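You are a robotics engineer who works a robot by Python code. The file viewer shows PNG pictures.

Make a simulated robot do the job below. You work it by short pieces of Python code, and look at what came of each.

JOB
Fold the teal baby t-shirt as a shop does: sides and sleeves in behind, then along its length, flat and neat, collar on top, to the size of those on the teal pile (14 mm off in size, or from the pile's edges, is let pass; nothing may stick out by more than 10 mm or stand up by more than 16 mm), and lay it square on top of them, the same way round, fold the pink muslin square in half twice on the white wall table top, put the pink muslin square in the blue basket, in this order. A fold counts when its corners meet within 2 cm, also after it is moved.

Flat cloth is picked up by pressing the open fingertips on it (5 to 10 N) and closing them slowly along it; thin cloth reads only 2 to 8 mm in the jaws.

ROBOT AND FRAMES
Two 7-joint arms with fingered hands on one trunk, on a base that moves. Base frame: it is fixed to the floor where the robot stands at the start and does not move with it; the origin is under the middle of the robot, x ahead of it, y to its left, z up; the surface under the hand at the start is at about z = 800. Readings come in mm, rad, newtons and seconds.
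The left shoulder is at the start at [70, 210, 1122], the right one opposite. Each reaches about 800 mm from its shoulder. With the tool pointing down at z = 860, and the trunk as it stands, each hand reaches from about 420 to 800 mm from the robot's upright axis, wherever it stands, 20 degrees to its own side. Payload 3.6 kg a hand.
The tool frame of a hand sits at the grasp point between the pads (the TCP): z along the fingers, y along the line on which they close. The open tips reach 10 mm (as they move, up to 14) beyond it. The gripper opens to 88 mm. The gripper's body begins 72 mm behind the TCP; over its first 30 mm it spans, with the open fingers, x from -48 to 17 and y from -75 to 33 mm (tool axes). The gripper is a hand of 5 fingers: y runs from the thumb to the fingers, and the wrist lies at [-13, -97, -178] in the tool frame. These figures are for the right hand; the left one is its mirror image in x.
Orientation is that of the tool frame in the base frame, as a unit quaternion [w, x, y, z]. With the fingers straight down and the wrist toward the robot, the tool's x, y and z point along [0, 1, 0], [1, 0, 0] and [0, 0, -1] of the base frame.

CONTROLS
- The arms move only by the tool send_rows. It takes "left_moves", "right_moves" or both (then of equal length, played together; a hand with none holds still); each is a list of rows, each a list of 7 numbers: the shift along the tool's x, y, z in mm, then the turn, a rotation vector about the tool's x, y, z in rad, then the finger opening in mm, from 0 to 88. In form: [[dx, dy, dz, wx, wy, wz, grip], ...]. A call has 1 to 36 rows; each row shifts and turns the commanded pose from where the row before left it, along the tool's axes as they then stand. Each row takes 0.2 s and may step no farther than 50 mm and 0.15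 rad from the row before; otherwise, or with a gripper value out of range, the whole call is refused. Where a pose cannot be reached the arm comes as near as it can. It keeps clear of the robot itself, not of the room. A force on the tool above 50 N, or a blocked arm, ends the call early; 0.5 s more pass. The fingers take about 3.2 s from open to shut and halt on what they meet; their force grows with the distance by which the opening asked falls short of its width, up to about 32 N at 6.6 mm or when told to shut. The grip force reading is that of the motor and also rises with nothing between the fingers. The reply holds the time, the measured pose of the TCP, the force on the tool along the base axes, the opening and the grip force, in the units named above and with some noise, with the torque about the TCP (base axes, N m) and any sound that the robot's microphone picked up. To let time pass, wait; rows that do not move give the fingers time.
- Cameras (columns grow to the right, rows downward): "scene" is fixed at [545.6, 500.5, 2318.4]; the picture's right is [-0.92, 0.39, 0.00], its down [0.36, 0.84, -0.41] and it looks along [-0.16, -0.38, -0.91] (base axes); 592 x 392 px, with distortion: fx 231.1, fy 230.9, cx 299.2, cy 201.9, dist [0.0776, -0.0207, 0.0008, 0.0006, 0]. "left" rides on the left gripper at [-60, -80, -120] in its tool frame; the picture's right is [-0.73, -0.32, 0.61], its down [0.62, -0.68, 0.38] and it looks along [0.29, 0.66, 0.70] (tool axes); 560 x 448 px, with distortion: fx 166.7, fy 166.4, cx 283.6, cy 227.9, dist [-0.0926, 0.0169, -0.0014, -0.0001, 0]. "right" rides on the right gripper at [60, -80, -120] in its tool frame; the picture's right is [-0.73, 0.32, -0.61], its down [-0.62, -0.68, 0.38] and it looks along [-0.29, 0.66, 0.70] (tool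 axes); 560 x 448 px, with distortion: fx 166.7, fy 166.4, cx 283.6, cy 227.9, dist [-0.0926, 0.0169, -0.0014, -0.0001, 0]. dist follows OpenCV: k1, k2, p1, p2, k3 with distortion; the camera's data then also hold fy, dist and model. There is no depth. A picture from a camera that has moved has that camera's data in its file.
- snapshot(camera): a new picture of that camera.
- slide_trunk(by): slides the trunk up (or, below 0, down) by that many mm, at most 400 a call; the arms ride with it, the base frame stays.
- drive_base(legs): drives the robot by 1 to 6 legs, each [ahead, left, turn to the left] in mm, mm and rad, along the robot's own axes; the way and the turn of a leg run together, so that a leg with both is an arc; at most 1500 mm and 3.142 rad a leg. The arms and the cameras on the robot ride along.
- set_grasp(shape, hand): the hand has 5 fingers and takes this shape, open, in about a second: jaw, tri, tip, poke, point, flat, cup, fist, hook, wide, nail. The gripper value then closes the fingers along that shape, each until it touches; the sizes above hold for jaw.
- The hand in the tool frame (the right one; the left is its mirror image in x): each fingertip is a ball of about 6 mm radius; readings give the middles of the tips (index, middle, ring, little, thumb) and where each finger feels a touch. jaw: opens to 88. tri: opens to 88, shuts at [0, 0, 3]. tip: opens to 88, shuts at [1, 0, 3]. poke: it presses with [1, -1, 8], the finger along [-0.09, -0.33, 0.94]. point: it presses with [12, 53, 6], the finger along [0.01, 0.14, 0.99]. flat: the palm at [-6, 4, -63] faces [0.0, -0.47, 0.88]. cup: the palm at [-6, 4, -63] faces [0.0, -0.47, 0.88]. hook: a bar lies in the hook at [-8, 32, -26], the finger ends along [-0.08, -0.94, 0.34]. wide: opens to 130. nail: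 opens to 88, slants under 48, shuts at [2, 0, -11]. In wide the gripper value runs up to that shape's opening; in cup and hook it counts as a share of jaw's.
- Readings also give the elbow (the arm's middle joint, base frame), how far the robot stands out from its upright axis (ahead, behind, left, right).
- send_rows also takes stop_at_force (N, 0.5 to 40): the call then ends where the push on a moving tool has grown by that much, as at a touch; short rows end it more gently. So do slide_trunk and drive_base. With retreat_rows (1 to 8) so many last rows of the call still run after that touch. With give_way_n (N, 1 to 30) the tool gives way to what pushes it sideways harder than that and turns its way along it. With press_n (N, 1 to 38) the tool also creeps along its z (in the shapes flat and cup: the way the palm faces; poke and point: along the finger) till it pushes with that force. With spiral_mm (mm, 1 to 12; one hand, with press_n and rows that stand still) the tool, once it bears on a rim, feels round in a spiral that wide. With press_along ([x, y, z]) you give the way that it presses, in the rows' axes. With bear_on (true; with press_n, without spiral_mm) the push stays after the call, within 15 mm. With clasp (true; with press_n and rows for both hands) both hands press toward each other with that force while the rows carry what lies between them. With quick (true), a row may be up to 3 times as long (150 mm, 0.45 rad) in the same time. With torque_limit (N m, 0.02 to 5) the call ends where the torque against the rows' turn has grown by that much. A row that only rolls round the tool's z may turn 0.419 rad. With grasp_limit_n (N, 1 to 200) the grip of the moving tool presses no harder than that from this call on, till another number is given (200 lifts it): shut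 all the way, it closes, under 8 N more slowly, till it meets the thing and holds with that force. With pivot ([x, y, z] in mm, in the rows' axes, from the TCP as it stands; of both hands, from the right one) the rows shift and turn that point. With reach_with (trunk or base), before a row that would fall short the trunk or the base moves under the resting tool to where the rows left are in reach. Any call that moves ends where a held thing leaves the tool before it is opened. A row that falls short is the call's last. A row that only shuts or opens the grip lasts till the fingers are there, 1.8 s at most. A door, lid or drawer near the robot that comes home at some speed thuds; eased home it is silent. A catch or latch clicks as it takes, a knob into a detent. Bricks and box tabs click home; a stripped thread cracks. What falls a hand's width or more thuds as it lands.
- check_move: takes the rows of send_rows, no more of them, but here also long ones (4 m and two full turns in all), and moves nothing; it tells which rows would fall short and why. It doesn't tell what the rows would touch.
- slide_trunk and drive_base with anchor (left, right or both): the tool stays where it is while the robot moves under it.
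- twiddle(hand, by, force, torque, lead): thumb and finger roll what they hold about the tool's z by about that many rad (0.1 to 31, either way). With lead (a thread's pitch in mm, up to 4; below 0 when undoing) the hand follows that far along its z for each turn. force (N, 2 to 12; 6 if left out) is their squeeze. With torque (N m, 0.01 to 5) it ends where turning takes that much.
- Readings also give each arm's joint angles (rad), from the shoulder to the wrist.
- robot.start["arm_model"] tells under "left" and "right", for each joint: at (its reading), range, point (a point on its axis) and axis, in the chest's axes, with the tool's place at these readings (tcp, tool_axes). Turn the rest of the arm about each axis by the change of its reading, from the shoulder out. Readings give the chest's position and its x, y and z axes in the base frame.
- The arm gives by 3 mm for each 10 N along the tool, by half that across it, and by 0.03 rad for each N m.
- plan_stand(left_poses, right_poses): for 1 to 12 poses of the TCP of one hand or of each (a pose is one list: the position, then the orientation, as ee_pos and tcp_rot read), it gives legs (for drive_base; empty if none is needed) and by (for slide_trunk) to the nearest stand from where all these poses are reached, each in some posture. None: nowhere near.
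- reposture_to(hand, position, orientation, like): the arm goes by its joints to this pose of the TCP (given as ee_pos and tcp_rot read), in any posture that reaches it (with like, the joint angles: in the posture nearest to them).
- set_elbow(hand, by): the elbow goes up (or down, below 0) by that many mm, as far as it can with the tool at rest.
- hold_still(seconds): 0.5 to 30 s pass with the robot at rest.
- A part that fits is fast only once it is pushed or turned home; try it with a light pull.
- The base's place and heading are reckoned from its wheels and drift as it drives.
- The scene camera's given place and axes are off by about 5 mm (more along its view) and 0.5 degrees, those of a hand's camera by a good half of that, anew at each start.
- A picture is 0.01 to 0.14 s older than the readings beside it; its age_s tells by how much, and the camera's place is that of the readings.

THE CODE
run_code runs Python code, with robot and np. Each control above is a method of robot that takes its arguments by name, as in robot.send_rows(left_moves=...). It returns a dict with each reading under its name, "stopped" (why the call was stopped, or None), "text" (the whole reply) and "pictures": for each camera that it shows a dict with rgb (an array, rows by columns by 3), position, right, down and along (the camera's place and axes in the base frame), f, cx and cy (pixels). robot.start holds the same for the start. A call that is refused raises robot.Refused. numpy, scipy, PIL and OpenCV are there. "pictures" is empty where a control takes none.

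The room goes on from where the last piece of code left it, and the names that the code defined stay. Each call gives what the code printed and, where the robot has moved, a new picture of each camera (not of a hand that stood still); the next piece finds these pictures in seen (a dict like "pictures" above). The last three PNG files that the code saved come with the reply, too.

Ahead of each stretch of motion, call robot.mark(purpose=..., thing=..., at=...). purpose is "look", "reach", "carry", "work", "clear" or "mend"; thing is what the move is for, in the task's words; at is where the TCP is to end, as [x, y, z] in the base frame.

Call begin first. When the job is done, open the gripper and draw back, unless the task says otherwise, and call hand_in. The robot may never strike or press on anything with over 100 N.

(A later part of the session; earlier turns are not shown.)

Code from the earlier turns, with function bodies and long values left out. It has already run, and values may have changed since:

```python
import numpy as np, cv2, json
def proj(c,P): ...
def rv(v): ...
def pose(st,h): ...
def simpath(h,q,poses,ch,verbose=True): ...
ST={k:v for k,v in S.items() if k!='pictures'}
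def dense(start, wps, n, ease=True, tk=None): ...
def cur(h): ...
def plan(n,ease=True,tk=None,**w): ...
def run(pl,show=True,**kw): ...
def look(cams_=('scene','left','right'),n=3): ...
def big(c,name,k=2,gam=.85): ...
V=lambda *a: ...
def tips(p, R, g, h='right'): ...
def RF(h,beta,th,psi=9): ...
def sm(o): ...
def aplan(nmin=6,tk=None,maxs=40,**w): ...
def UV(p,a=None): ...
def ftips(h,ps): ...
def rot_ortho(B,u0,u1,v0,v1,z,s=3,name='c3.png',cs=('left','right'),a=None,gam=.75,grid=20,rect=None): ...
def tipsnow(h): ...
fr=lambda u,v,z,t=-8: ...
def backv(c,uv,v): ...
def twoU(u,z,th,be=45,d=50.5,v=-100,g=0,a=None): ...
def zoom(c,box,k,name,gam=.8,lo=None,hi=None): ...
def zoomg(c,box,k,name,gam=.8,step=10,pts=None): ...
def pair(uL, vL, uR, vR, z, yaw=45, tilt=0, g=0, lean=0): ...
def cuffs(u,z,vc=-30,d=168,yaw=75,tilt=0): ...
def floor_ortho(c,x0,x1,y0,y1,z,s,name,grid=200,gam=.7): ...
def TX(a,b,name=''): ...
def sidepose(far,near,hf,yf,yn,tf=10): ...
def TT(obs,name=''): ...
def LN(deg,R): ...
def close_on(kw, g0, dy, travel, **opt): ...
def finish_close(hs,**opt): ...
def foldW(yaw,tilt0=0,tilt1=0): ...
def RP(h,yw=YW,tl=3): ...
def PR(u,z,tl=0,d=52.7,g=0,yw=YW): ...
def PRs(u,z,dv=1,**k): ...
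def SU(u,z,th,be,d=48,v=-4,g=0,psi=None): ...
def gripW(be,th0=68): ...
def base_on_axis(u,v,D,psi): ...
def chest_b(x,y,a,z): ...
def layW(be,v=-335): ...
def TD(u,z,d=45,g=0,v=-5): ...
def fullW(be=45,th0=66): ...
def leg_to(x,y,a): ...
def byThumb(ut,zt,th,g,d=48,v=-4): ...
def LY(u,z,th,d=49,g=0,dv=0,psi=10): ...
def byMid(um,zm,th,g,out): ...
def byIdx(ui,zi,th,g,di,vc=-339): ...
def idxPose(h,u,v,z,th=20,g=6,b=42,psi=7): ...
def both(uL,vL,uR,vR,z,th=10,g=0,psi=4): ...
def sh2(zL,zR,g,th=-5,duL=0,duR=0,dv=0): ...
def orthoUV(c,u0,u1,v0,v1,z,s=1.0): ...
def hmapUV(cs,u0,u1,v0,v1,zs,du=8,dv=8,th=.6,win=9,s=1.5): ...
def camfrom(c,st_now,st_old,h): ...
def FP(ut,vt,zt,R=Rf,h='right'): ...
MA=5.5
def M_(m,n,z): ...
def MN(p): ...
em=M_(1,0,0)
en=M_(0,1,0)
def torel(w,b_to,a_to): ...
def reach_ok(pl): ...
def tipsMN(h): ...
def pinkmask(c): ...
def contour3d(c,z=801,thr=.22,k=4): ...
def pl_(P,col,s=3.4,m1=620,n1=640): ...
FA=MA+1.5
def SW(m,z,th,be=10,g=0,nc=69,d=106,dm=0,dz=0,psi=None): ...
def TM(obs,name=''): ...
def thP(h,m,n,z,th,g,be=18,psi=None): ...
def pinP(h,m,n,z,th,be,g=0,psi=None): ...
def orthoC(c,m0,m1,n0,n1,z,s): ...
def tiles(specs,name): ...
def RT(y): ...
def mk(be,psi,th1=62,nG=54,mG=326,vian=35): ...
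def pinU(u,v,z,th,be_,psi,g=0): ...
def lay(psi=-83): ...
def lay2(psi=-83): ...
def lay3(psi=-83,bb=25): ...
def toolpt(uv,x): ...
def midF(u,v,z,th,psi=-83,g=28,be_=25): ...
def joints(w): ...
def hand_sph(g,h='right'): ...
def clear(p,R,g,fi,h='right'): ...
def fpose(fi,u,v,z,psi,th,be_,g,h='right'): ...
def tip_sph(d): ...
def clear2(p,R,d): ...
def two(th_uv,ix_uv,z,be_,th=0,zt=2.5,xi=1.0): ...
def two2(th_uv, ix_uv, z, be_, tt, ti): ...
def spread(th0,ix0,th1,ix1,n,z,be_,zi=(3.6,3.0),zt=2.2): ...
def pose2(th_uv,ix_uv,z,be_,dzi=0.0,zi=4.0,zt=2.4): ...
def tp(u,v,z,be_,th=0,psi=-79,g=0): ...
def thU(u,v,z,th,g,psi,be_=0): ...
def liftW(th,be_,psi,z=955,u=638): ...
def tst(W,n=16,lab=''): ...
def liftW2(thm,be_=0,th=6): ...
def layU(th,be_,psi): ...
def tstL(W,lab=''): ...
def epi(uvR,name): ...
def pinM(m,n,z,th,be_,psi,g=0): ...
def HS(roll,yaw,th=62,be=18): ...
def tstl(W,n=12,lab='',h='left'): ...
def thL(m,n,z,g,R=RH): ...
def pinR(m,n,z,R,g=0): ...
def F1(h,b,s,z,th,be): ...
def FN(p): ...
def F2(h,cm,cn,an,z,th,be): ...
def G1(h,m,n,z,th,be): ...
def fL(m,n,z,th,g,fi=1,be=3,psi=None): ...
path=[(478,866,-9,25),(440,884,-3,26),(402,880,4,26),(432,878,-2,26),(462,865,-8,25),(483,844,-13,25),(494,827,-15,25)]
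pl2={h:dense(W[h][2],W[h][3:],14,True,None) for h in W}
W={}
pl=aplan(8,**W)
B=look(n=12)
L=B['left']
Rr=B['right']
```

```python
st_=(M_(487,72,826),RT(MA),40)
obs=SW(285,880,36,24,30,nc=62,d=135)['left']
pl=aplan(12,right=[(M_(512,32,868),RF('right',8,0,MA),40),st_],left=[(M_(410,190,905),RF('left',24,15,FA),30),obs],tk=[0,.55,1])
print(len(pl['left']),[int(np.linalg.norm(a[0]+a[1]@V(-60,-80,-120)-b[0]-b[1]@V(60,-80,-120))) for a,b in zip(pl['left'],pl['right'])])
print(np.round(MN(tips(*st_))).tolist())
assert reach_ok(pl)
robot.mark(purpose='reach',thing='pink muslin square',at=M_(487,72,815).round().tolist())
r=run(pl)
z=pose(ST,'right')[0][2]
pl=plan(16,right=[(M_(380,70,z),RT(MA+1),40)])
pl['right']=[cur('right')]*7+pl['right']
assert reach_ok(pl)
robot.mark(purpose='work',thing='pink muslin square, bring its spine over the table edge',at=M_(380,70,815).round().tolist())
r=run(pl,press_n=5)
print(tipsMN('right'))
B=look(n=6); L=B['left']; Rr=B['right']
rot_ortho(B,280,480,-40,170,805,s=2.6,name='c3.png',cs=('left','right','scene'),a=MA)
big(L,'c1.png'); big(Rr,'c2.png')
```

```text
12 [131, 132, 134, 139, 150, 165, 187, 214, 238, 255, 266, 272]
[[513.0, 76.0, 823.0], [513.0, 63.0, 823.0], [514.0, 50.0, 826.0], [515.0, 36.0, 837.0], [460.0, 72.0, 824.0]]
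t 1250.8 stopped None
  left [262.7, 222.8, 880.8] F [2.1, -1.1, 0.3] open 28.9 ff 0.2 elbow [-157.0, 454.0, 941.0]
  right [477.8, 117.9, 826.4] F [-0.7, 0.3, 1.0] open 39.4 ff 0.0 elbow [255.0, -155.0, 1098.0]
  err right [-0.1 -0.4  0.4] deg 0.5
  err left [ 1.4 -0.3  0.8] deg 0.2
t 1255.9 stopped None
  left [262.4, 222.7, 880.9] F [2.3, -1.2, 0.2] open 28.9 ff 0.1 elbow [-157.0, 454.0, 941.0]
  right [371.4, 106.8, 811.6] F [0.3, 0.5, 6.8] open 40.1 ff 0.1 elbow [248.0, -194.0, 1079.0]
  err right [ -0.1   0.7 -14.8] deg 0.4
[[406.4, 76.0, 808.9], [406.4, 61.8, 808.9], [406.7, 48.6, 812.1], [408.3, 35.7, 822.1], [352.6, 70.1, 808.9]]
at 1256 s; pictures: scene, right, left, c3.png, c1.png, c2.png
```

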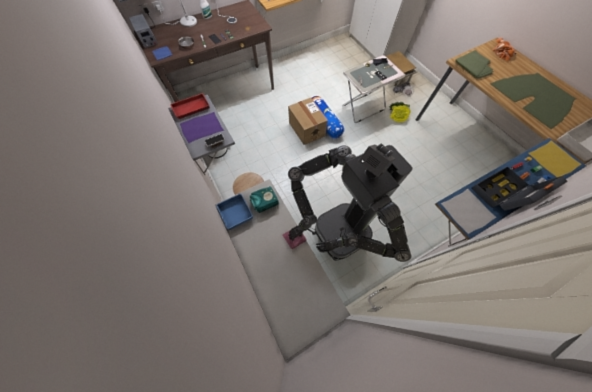

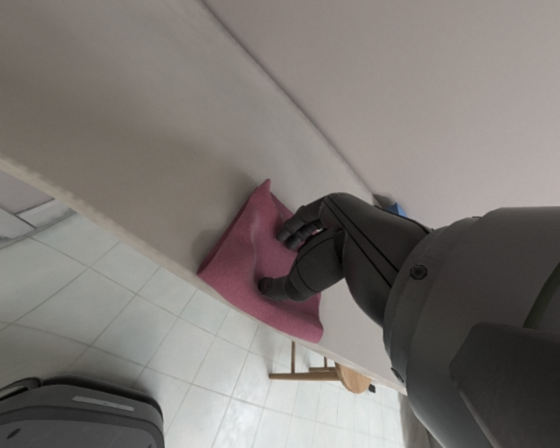

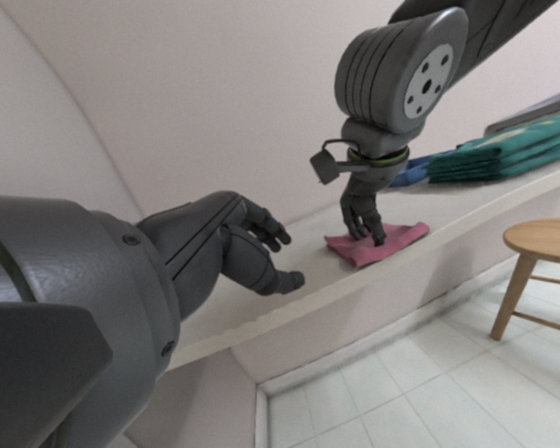

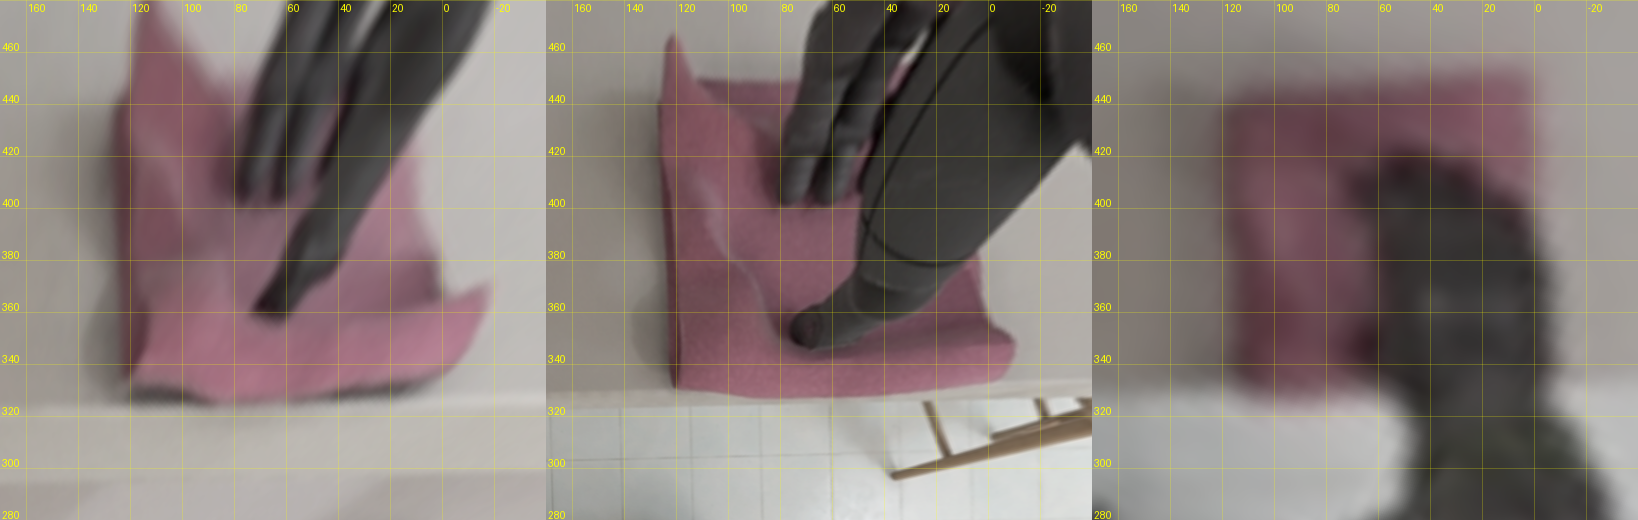

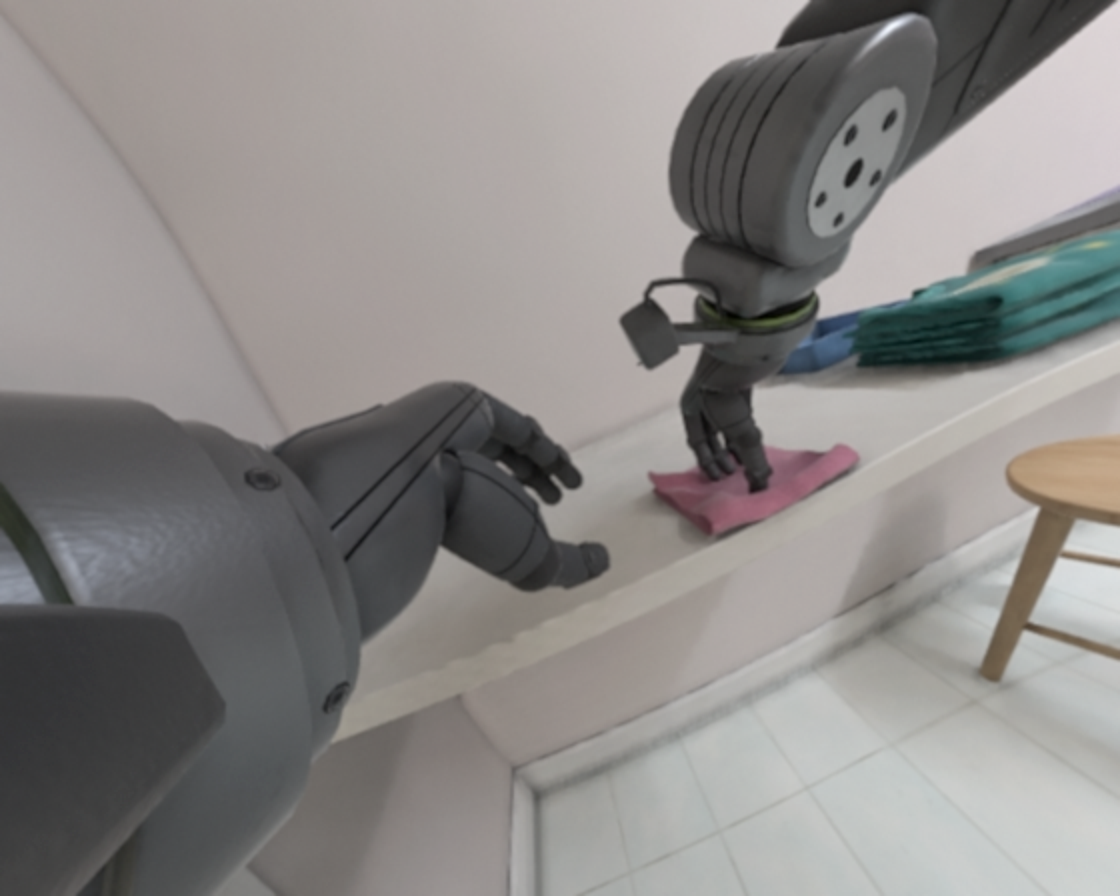

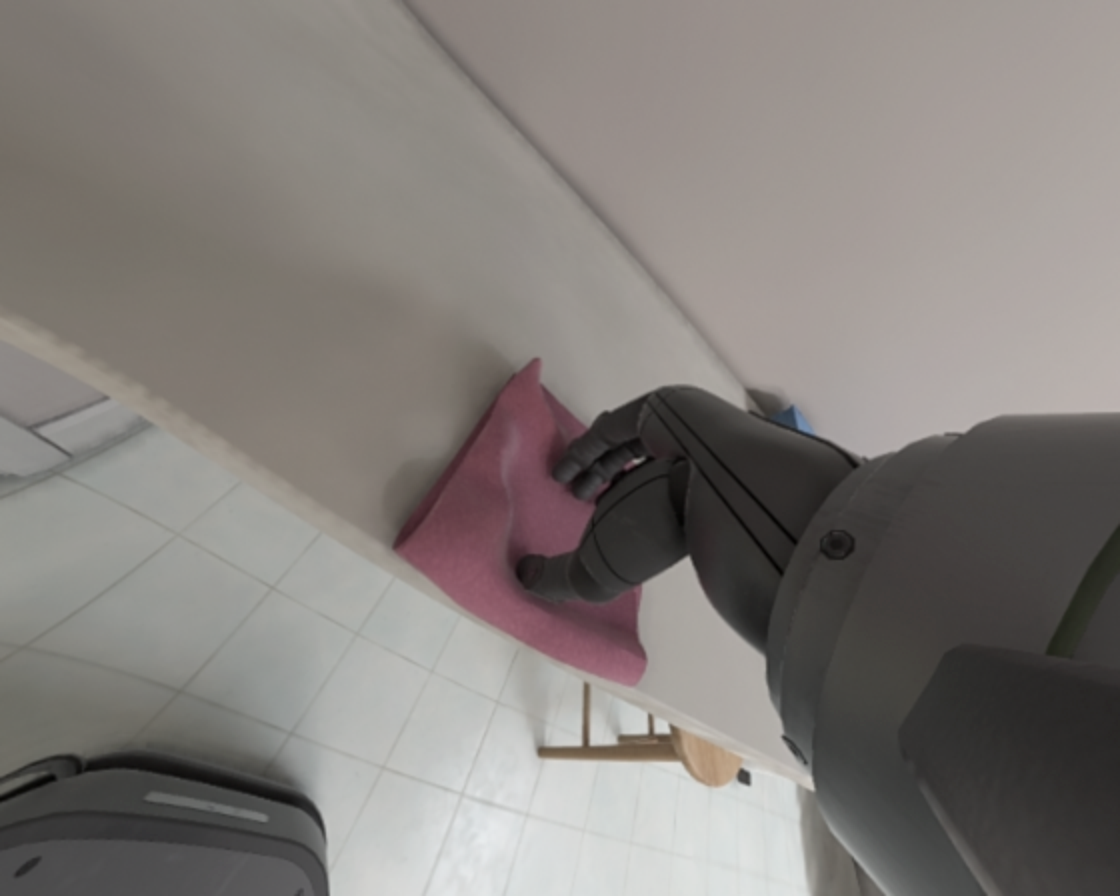

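```python
p,R,_=cur('right'); f0=tips(p,R,40)[1]
R2=rv(en*np.radians(2.5))@R; p2=f0-em*15-tips(np.zeros(3),R2,40)[1]
print(MN(tips(p2,R2,40)).round(1).tolist())
pl=plan(7,right=[(p2,R2,40)]); assert reach_ok(pl)
r=run(pl,press_n=5)
p,R,_=cur('right')
pre=(M_(280,62,866),RF('right',16,38,FA),40)
pl=aplan(12,tk=[0,.22,.62,1],right=[(p+V(0,0,28),R,40),(M_(325,62,872),RF('right',10,18,FA),40),pre])
assert reach_ok(pl)
robot.mark(purpose='reach',thing='pink muslin square, its spine',at=M_(333,64,800).round().tolist())
r=run(pl)
B=look(n=8); L=B['left']; Rr=B['right']
rot_ortho(B,280,480,-40,170,805,s=2.6,name='c3.png',cs=('left','right','scene'),a=MA)
zoomg(L,(300,190,450,300),7,'c1.png',step=5); zoomg(Rr,(170,200,330,340),7,'c2.png',step=5)
```

```text
[[390.9, 75.6, 808.4], [391.1, 62.5, 808.5], [392.4, 48.6, 811.2], [393.9, 35.6, 822.5], [338.1, 70.3, 812.0]]
t 1258.0 stopped None
  left [262.4, 222.8, 880.9] F [2.3, -1.2, 0.3] open 28.9 ff 0.1 elbow [-157.0, 454.0, 941.0]
  right [357.0, 106.0, 812.2] F [1.1, 0.6, 5.8] open 40.5 ff 0.1 elbow [247.0, -197.0, 1078.0]
  err right [ 0.4  0.6 -0.5] deg 0.4
right hand would fall short: row 8, 9, 10, 11, 12 (row 8: joint 3, 6 at its end (1 is at the shoulder); short by 7.0 mm and 0.052 rad; another posture of the arm reaches the last pose; with reach_with the robot looks for a place from which the rows are in reach)
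right fingertips at the last pose, as now bent (base frame): [[293.0, 97.0, 879.0], [297.0, 84.0, 876.0], [300.0, 69.0, 875.0], [299.0, 54.0, 881.0], [253.0, 87.0, 845.0]]
Traceback (most recent call last):
  File "code454", line 9, in <module>
    assert reach_ok(pl)
           ~~~~~~~~^^^^
AssertionError
at 1258 s; pictures: scene, right
```

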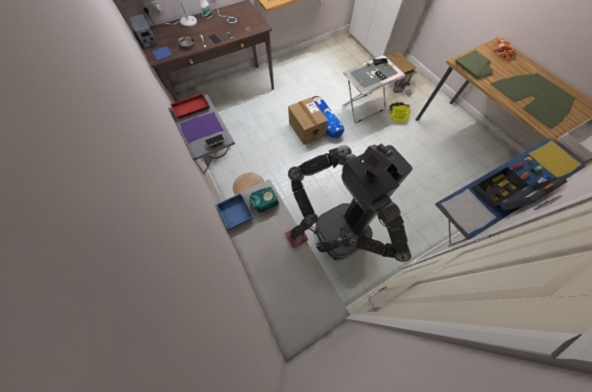

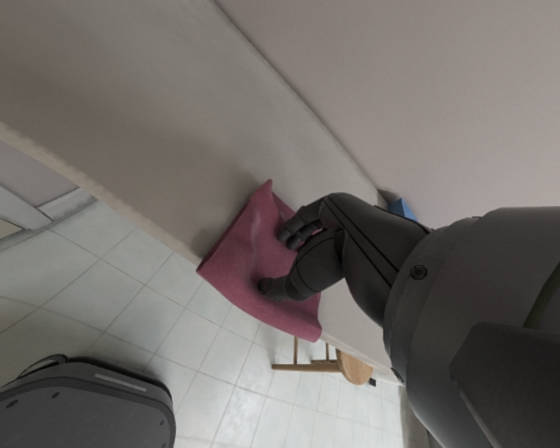

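```python
p,R,_=cur('right')
for be in (18,22,25,28):
    for npre in (62,45):
        pre=(M_(280,npre,862),RF('right',be,38,FA),40)
        W=[(p+V(0,0,28),R,40),(M_(330,npre,872),RF('right',be*.7,18,FA),40),pre,thP('right',272,58,812,54,42,be),thP('right',296,64,786,62,42,be),thP('right',326,64,784,62,42,be),thP('right',324,64,799,62,0,be)]
        tst(W,24,f'{be} {npre}')
print(ST['right_joint angles'])
```

```text
18 62 24 OK
18 45 24 OK
22 62 24 OK
22 45 24 OK
25 62 24 OK
25 45 24 OK
28 62 24 OK
28 45 24 OK
[1.274, 0.333, -1.799, 1.738, 0.583, -1.316, 1.665]
at 1258 s; pictures: scene
```

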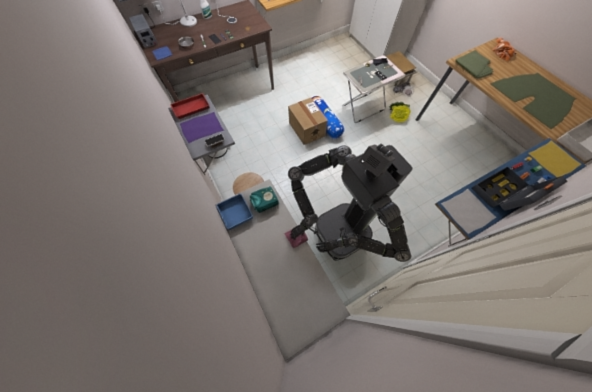

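```python
print(ST['robot x, y, heading'],ST['chest position'],ST['stands out'])
q0=np.array(ST['right_joint angles']); x0,y0,a0=ST['robot x, y, heading']; cz=ST['chest position'][2]
ch0=chest_b(x0,y0,a0,cz)
for be in (20,25):
    W=[(M_(330,50,872),RF('right',be*.7,18,FA),40),(M_(280,50,862),RF('right',be,38,FA),40),thP('right',326,64,784,62,42,be),pinM(340,64,900,55,be,7),pinM(380,40,1000,50,be,7)]
    o=simpath('right',q0,W,ch0,False); print('be',be,sm(o),np.round(o[-1][0],2))
    q1=o[-1][0]
    for bx,by in [(8,70),(8,0),(8,-70),(20,-130)]:
        ch=chest_b(bx,by,a0,cz); d=V(bx-x0,by-y0,0)
        P=[(W[-1][0]+d,W[-1][1]),pinU(600,-345,1000,50,be,7),pinU(682,-352,965,48,be,7),pinU(688,-352,908,45,be,7),pinU(660,-351,880,36,be,7),pinU(630,-349,852,24,be,7),pinU(603,-347,828,12,be,7),pinU(590,-347,880,8,be,7)]
        o2=simpath('right',q1,P,ch,False); print('   ',bx,by,sm(o2),np.round(o2[3][0],2),np.round(o2[6][0],2))
def clear2(p,R,g):
    S=hand_sph(g,'right'); Q=UV(p+S[:,:3]@R.T); u,v,z=Q.T; r=S[:,3]
    du=u-(548+0.075*(v+408)); cu=np.hypot(np.maximum(du,0),np.maximum(z-844,0))-r
    cp=np.hypot(np.maximum(u-527,0),np.maximum(z-871,0))-r
    return round(cu.min()),round(cp.min()),round((z-r).min())
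print(hand_sph(0,'right').round().tolist())
for th in (5,12,20,28):
    for z in (822,832): print(th,z,[clear2(*pinU(603,-347,z,th,22,7)[:2],g) for g in (0,30)])
```

```text
[-138.0, 41.6, 0.118] [-137.2, 43.3, 1171.8] [560.0, 270.0, 490.0, 340.0]
be 20 0/0.05 0/0.14 0/0.38 0/0.45 0/0.25 [ 0.5  0.6 -0.9  2.3 -0.5 -1.   1.3]
    8 70 0/0.25 0/0.82 0/1.23 0/1.06 0/1.17 0/1.01 0/0.43 9/0.02 [ 0.7  0.9 -0.8  1.1 -0.2  0.2  1.5] [ 1.5  1.1 -2.1  1.3 -0.1  0.1  2.1]
    8 0 0/0.25 0/0.70 0/1.12 0/1.20 0/1.18 0/1.03 0/0.48 0/0.04 [ 0.7  0.8 -0.8  1.2 -0.1  0.1  1.4] [ 1.5  1.  -2.1  1.4  0.6 -0.1  1.4]
    8 -70 0/0.25 0/0.63 0/1.06 0/1.08 0/1.12 0/1.05 0/1.03 0/0.89 [ 0.7  0.7 -0.8  1.3 -0.1 -0.1  1.3] [ 1.1  0.9 -1.5  1.5  0.7 -0.4  1.1]
    20 -130 0/0.25 0/0.57 0/0.99 0/0.98 0/1.04 0/0.94 0/0.84 0/0.68 [ 0.7  0.6 -0.8  1.4 -0.2 -0.2  1.3] [ 0.9  0.8 -1.2  1.6  0.6 -0.6  1.1]
be 25 0/0.12 0/0.25 0/0.42 0/0.46 0/0.26 [ 0.5  0.7 -1.   2.2 -0.5 -0.9  1.4]
    8 70 0/0.26 0/0.88 0/1.11 0/0.96 0/1.08 0/0.90 0/0.64 0/0.33 [ 0.7  0.8 -0.7  1.  -0.4  0.4  1.6] [ 1.2  1.1 -1.8  1.2 -0.4  0.2  2.4]
    8 0 0/0.26 0/0.75 0/1.19 0/1.12 0/1.23 0/1.02 0/0.47 0/0.04 [ 0.7  0.8 -0.8  1.2 -0.3  0.2  1.6] [ 1.4  1.  -2.1  1.4  0.2  0.   2. ]
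    8 -70 0/0.26 0/0.68 0/1.11 0/1.09 0/1.17 0/1.09 0/0.69 0/0.51 [ 0.7  0.7 -0.8  1.2 -0.2  0.   1.5] [ 1.3  0.9 -1.9  1.4  0.6 -0.2  1.5]
    20 -130 0/0.26 0/0.60 0/1.03 0/1.00 0/1.09 0/1.01 0/0.99 0/0.86 [ 0.7  0.6 -0.8  1.3 -0.3 -0.1  1.4] [ 1.1  0.8 -1.5  1.5  0.6 -0.4  1.3]
[[4.0, 6.0, 4.0, 6.0, 0.0], [5.0, 13.0, -4.0, 7.0, 0.0], [5.0, 20.0, -11.0, 7.0, 0.0], [5.0, 27.0, -18.0, 8.0, 0.0], [5.0, 27.0, -29.0, 9.0, 0.0], [5.0, 28.0, -39.0, 9.0, 0.0], [5.0, 28.0, -50.0, 10.0, 0.0], [5.0, 25.0, -58.0, 11.0, 0.0], [5.0, 23.0, -66.0, 11.0, 0.0], [-9.0, 6.0, 3.0, 6.0, 1.0], [-9.0, 13.0, -4.0, 7.0, 1.0], [-9.0, 20.0, -11.0, 7.0, 1.0], [-9.0, 27.0, -18.0, 8.0, 1.0], [-9.0, 27.0, -29.0, 9.0, 1.0], [-9.0, 28.0, -39.0, 9.0, 1.0], [-9.0, 28.0, -50.0, 10.0, 1.0], [-9.0, 25.0, -58.0, 11.0, 1.0], [-9.0, 23.0, -66.0, 11.0, 1.0], [-22.0, 7.0, 1.0, 6.0, 2.0], [-23.0, 14.0, -5.0, 7.0, 2.0], [-23.0, 20.0, -12.0, 7.0, 2.0], [-23.0, 27.0, -18.0, 8.0, 2.0], [-23.0, 27.0, -29.0, 9.0, 2.0], [-23.0, 28.0, -39.0, 9.0, 2.0], [-23.0, 28.0, -50.0, 10.0, 2.0], [-23.0, 25.0, -58.0, 11.0, 2.0], [-23.0, 23.0, -66.0, 11.0, 2.0], [-36.0, 8.0, -11.0, 6.0, 3.0], [-36.0, 14.0, -17.0, 7.0, 3.0], [-37.0, 21.0, -23.0, 7.0, 3.0], [-37.0, 27.0, -30.0, 8.0, 3.0], [-37.0, 27.0, -39.0, 9.0, 3.0], [-37.0, 28.0, -48.0, 9.0, 3.0], [-37.0, 28.0, -57.0, 10.0, 3.0], [-37.0, 25.0, -63.0, 11.0, 3.0], [-37.0, 23.0, -69.0, 11.0, 3.0], [0.0, -7.0, 2.0, 6.0, 4.0], [0.0, -10.0, -3.0, 7.0, 4.0], [0.0, -14.0, -8.0, 7.0, 4.0], [0.0, -17.0, -13.0, 8.0, 4.0], [0.0, -21.0, -25.0, 10.0, 4.0], [0.0, -26.0, -36.0, 13.0, 4.0], [0.0, -30.0, -48.0, 15.0, 4.0], [-2.0, -35.0, -60.0, 18.0, 4.0], [-3.0, -40.0, -72.0, 22.0, 4.0]]
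5 822 [(12, 11, 811), (5, 9, 812)]
5 832 [(19, 17, 821), (10, 15, 822)]
12 822 [(7, 1, 812), (-1, -1, 813)]
12 832 [(13, 7, 822), (5, 6, 823)]
20 822 [(-1, -9, 813), (-7, -11, 810)]
20 832 [(7, -4, 823), (0, -6, 820)]
28 822 [(-9, -15, 814), (-12, -17, 807)]
28 832 [(1, -14, 824), (-7, -17, 817)]
at 1258 s; pictures: none, as the robot has not moved
```

```python
BE=24
p,R,_=cur('right')
pre=(M_(280,52,858),RF('right',BE,39,FA),42)
pl=aplan(13,tk=[0,.22,.62,1],right=[(p+V(0,0,28),R,40),(M_(330,55,872),RF('right',BE*.7,18,FA),40),pre])
assert reach_ok(pl)
robot.mark(purpose='reach',thing='pink muslin square, its spine',at=M_(333,64,800).round().tolist())
r=run(pl)
B=look(n=8); L=B['left']; Rr=B['right']
rot_ortho(B,280,480,-40,170,805,s=2.6,name='c3.png',cs=('left','right','scene'),a=MA)
zoomg(L,(300,190,450,300),7,'c1.png',step=5); zoomg(Rr,(170,200,330,340),7,'c2.png',step=5)
```

```text
t 1261.3 stopped None
  left [262.1, 222.4, 880.4] F [2.0, -1.3, 0.2] open 28.9 ff 0.2 elbow [-157.0, 454.0, 941.0]
  right [273.2, 77.7, 856.1] F [-0.6, 0.7, 0.7] open 41.1 ff 0.1 elbow [182.0, -295.0, 1013.0]
  err right [-0.5 -0.9 -1.9] deg 0.4
at 1261 s; pictures: scene, right, c3.png, c1.png, c2.png
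```

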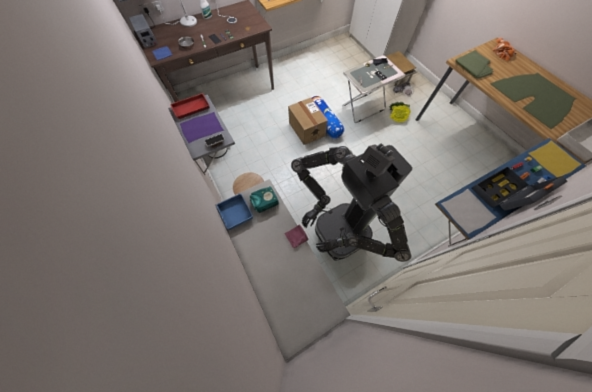

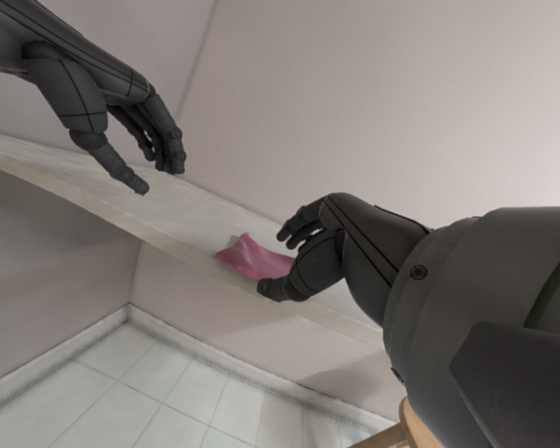

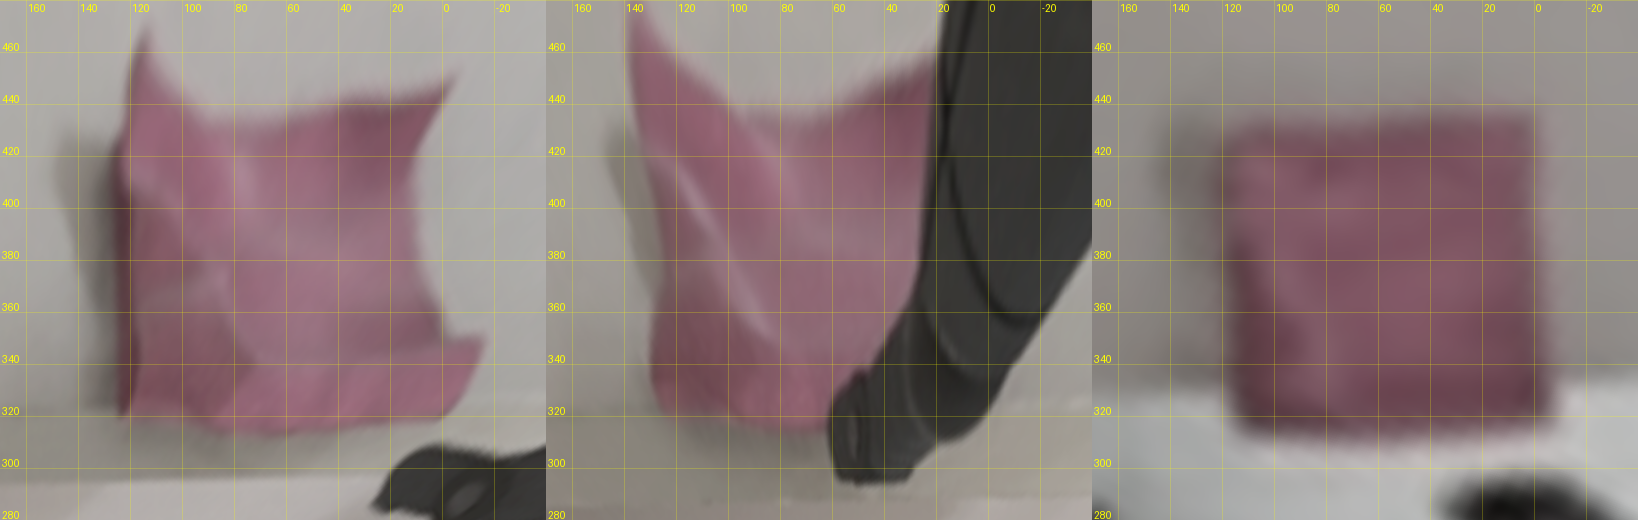

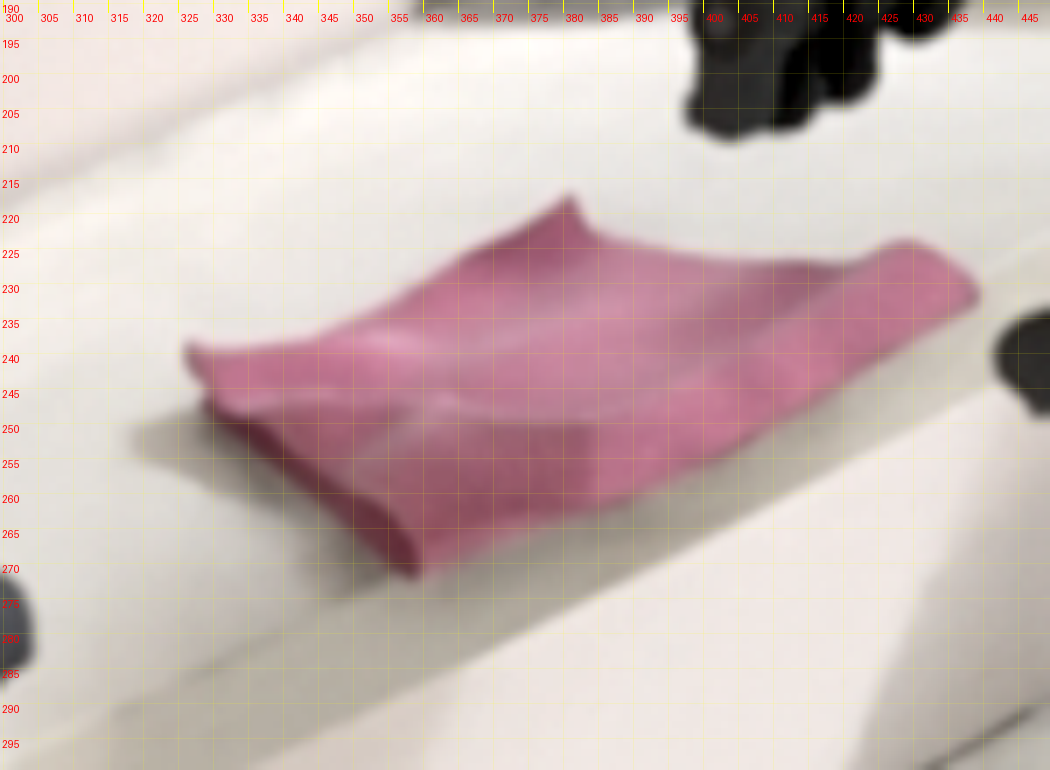

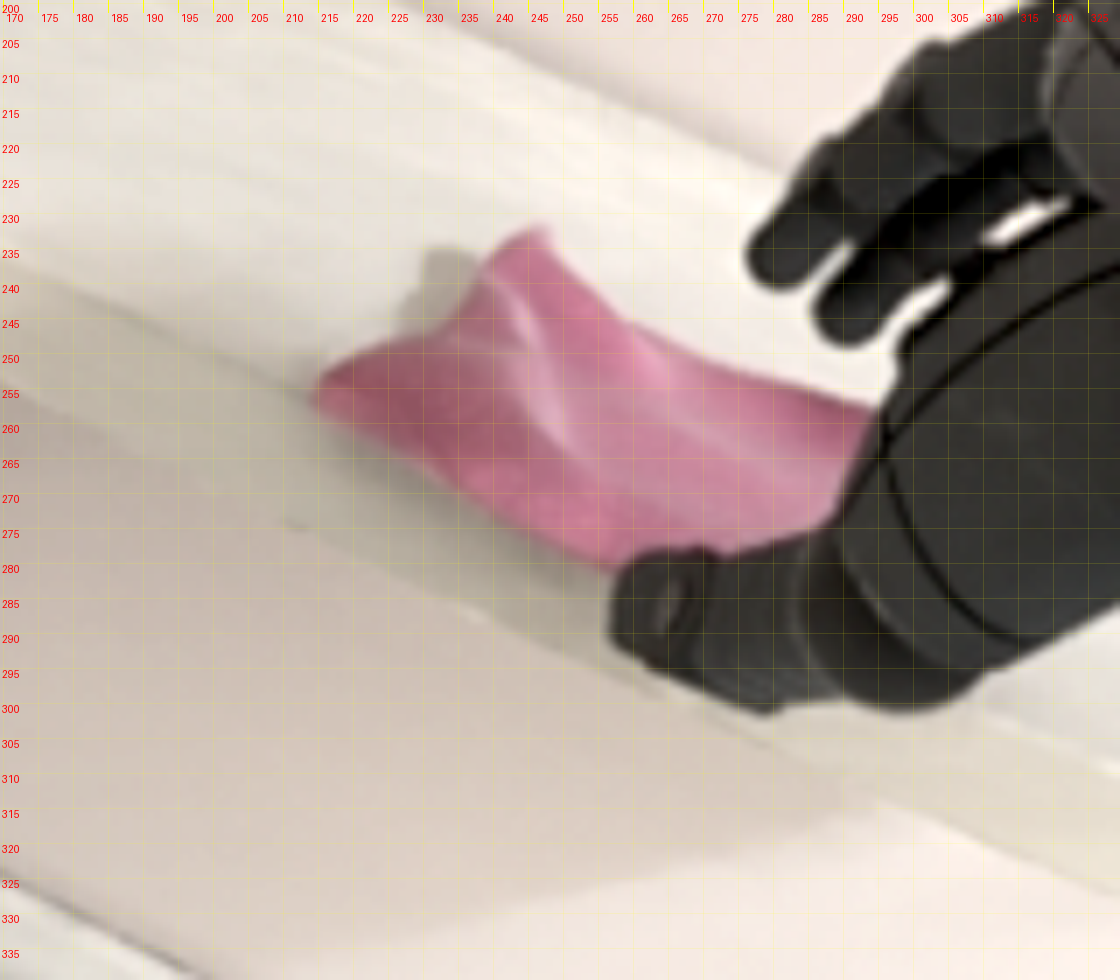

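```python
tg=(M_(478,150,880),RF('left',22,-4,MA-12),30)
pl=aplan(10,left=[(M_(380,185,900),RF('left',24,16,FA-5),30),tg]); assert reach_ok(pl)
print(MN(tg[0]+tg[1]@V(-60,-80,-120)))
robot.mark(purpose='look',thing='pink muslin square, its corners',at=tg[0].round().tolist())
L0=L
r=run(pl)
B=look(('left',),n=12); L=B['left']
rot_ortho({'a':L},290,470,-30,160,806,s=5,name='c3.png',cs=('a',),a=MA,gam=.9)
q=proj(L,np.array([M_(435,12,806),M_(430,125,812)])).round().astype(int); print(q)
zoomg(L,(q[0][0]-35,q[0][1]-30,q[0][0]+35,q[0][1]+40),12,'c1.png',step=5,gam=1.2)
zoomg(L,(q[1][0]-35,q[1][1]-30,q[1][0]+35,q[1][1]+40),12,'c2.png',step=5,gam=1.2)
```

```text
[ 406.8  154.2 1019. ]
t 1264.3 stopped None
  left [461.9, 195.2, 880.1] F [1.1, -0.2, -0.3] open 28.9 ff 0.1 elbow [122.0, 409.0, 1011.0]
  right [273.4, 77.3, 856.3] F [-0.3, 0.5, 0.9] open 41.1 ff 0.2 elbow [181.0, -295.0, 1013.0]
  err left [0.5 0.1 0.1] deg 0.1
[[406 240]
 [343 298]]
at 1264 s; pictures: scene, left, c3.png, c1.png, c2.png
```

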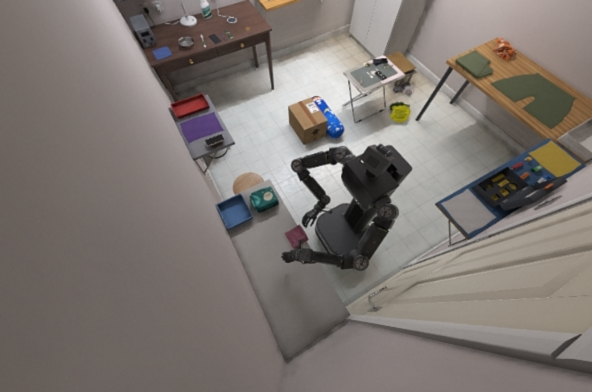

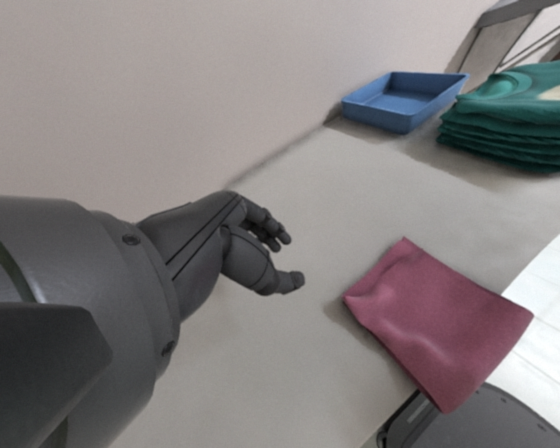

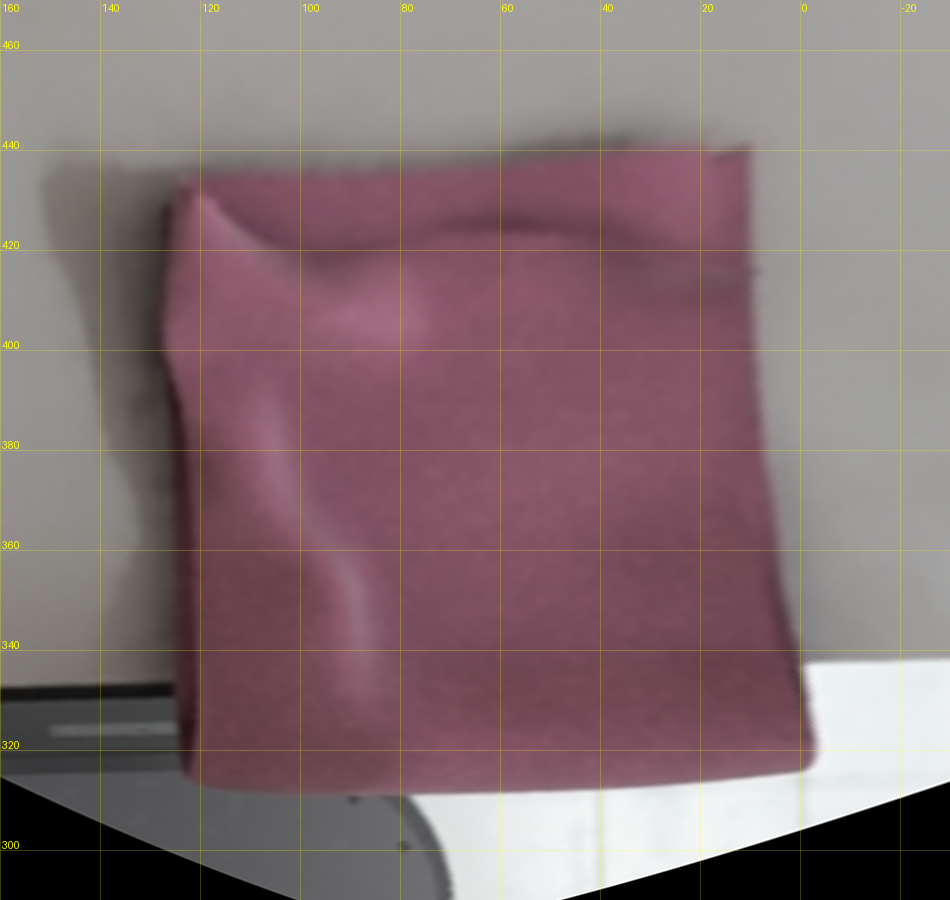

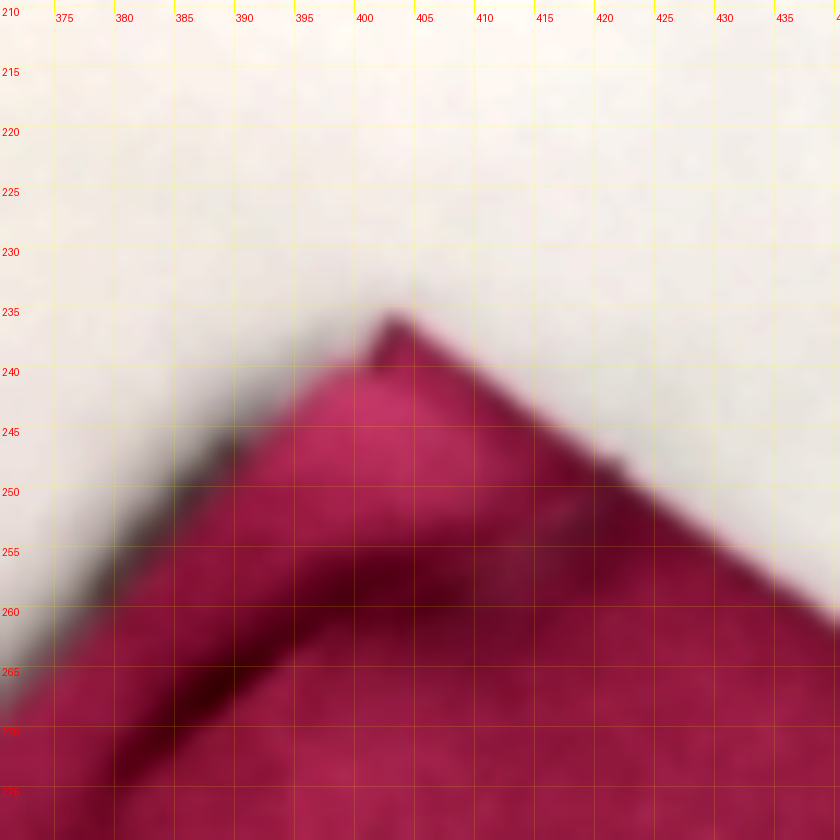

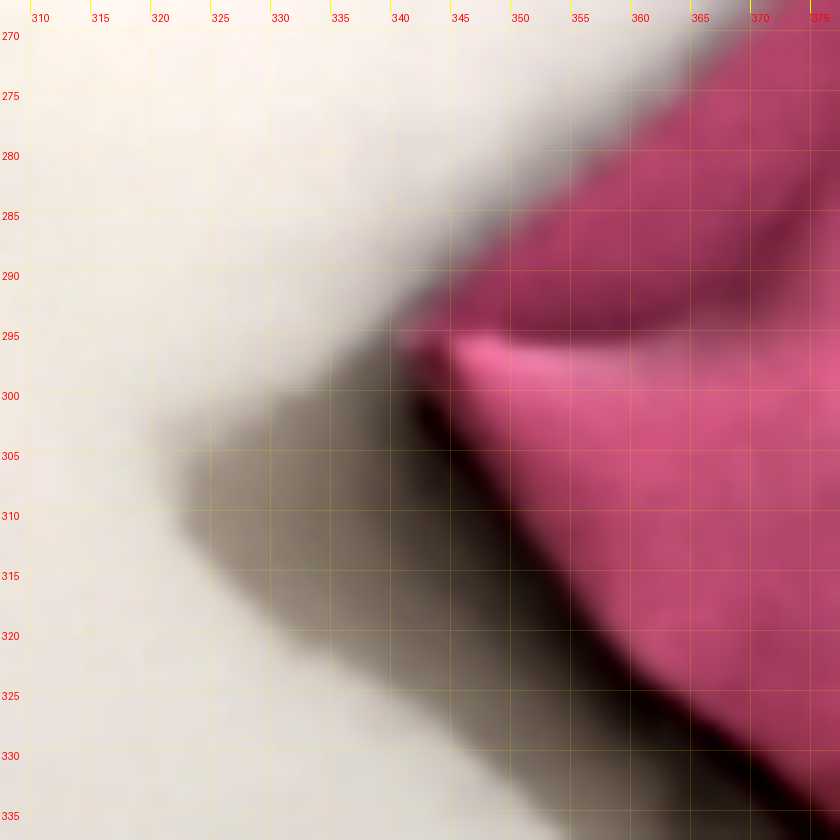

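```python
def pinfin(g,dz,m=438.5,n=36,z=812,be=2):
    # left middle finger at (m,n,z); thumb tip dz higher than it
    best=min(np.arange(-25,5,.25),key=lambda th:abs(np.diff(tips(np.zeros(3),RF('left',be,th,MA),g,'left')[[1,4],2])[0]-dz))
    R=RF('left',be,best,MA); return (M_(m,n,z)-tips(np.zeros(3),R,g,'left')[1],R,g)
a=pinfin(25,5.2,z=811.5); print(MN(tips(*a,'left')).round(1).tolist())
up=(a[0]+V(0,0,26),a[1],25)
rp=thP('right',268,56,812,54,42,BE)
pl=aplan(12,tk=[0,.72,1],left=[up,a],right=[rp,rp]); assert reach_ok(pl)
print(MN(a[0]+a[1]@V(13,-97,-178)).round(),MN(a[0]+a[1]@V(-60,-80,-120)).round(),MN(rp[0]+rp[1]@V(0,35,-60)).round())
robot.mark(purpose='mend',thing='pink muslin square, even up its top layer',at=a[0].round().tolist())
r=run(pl,grasp_limit_n=30)
p,R,_=cur('left')
r=run({'left':[(p,R,25)]*7},press_n=4)
print(tipsMN('left'))
B=look(('left',),n=10); L=B['left']
rot_ortho({'a':L},360,470,-20,130,806,s=6,name='c3.png',cs=('a',),a=MA,gam=.9); big(L,'c1.png')
```

```text
[[438.5, 22.9, 811.9], [438.5, 36.0, 811.5], [439.7, 50.0, 813.6], [441.6, 63.5, 824.3], [400.8, 27.5, 816.7]]
[ 338.   47. 1002.] [351. -28. 945.] [260.  31. 896.]
t 1268.2 stopped None
  left [415.8, 68.3, 816.0] F [1.2, 0.0, 1.2] open 24.5 ff 0.2 elbow [176.0, 325.0, 1040.0]
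  right [276.8, 83.8, 835.2] F [-0.3, -0.1, 1.2] open 41.1 ff 0.1 elbow [131.0, -293.0, 957.0]
  err left [ 0.   0.6 -0.7] deg 0.3
  err right [ 0.2  1.2 -0.3] deg 0.1
t 1269.9 stopped None
  left [415.3, 68.0, 813.0] F [0.9, -0.3, 1.9] open 24.1 ff 0.0 elbow [176.0, 324.0, 1039.0]
  right [276.9, 83.8, 835.4] F [-0.1, -0.2, 1.0] open 41.1 ff 0.0 elbow [131.0, -293.0, 957.0]
  err left [-0.5 -0.3 -3. ] deg 0.0
[[438.9, 22.6, 806.9], [438.1, 36.8, 808.0], [438.9, 50.9, 810.9], [441.1, 64.5, 820.5], [399.7, 27.3, 811.8]]
at 1270 s; pictures: scene, right, left, c3.png, c1.png
```

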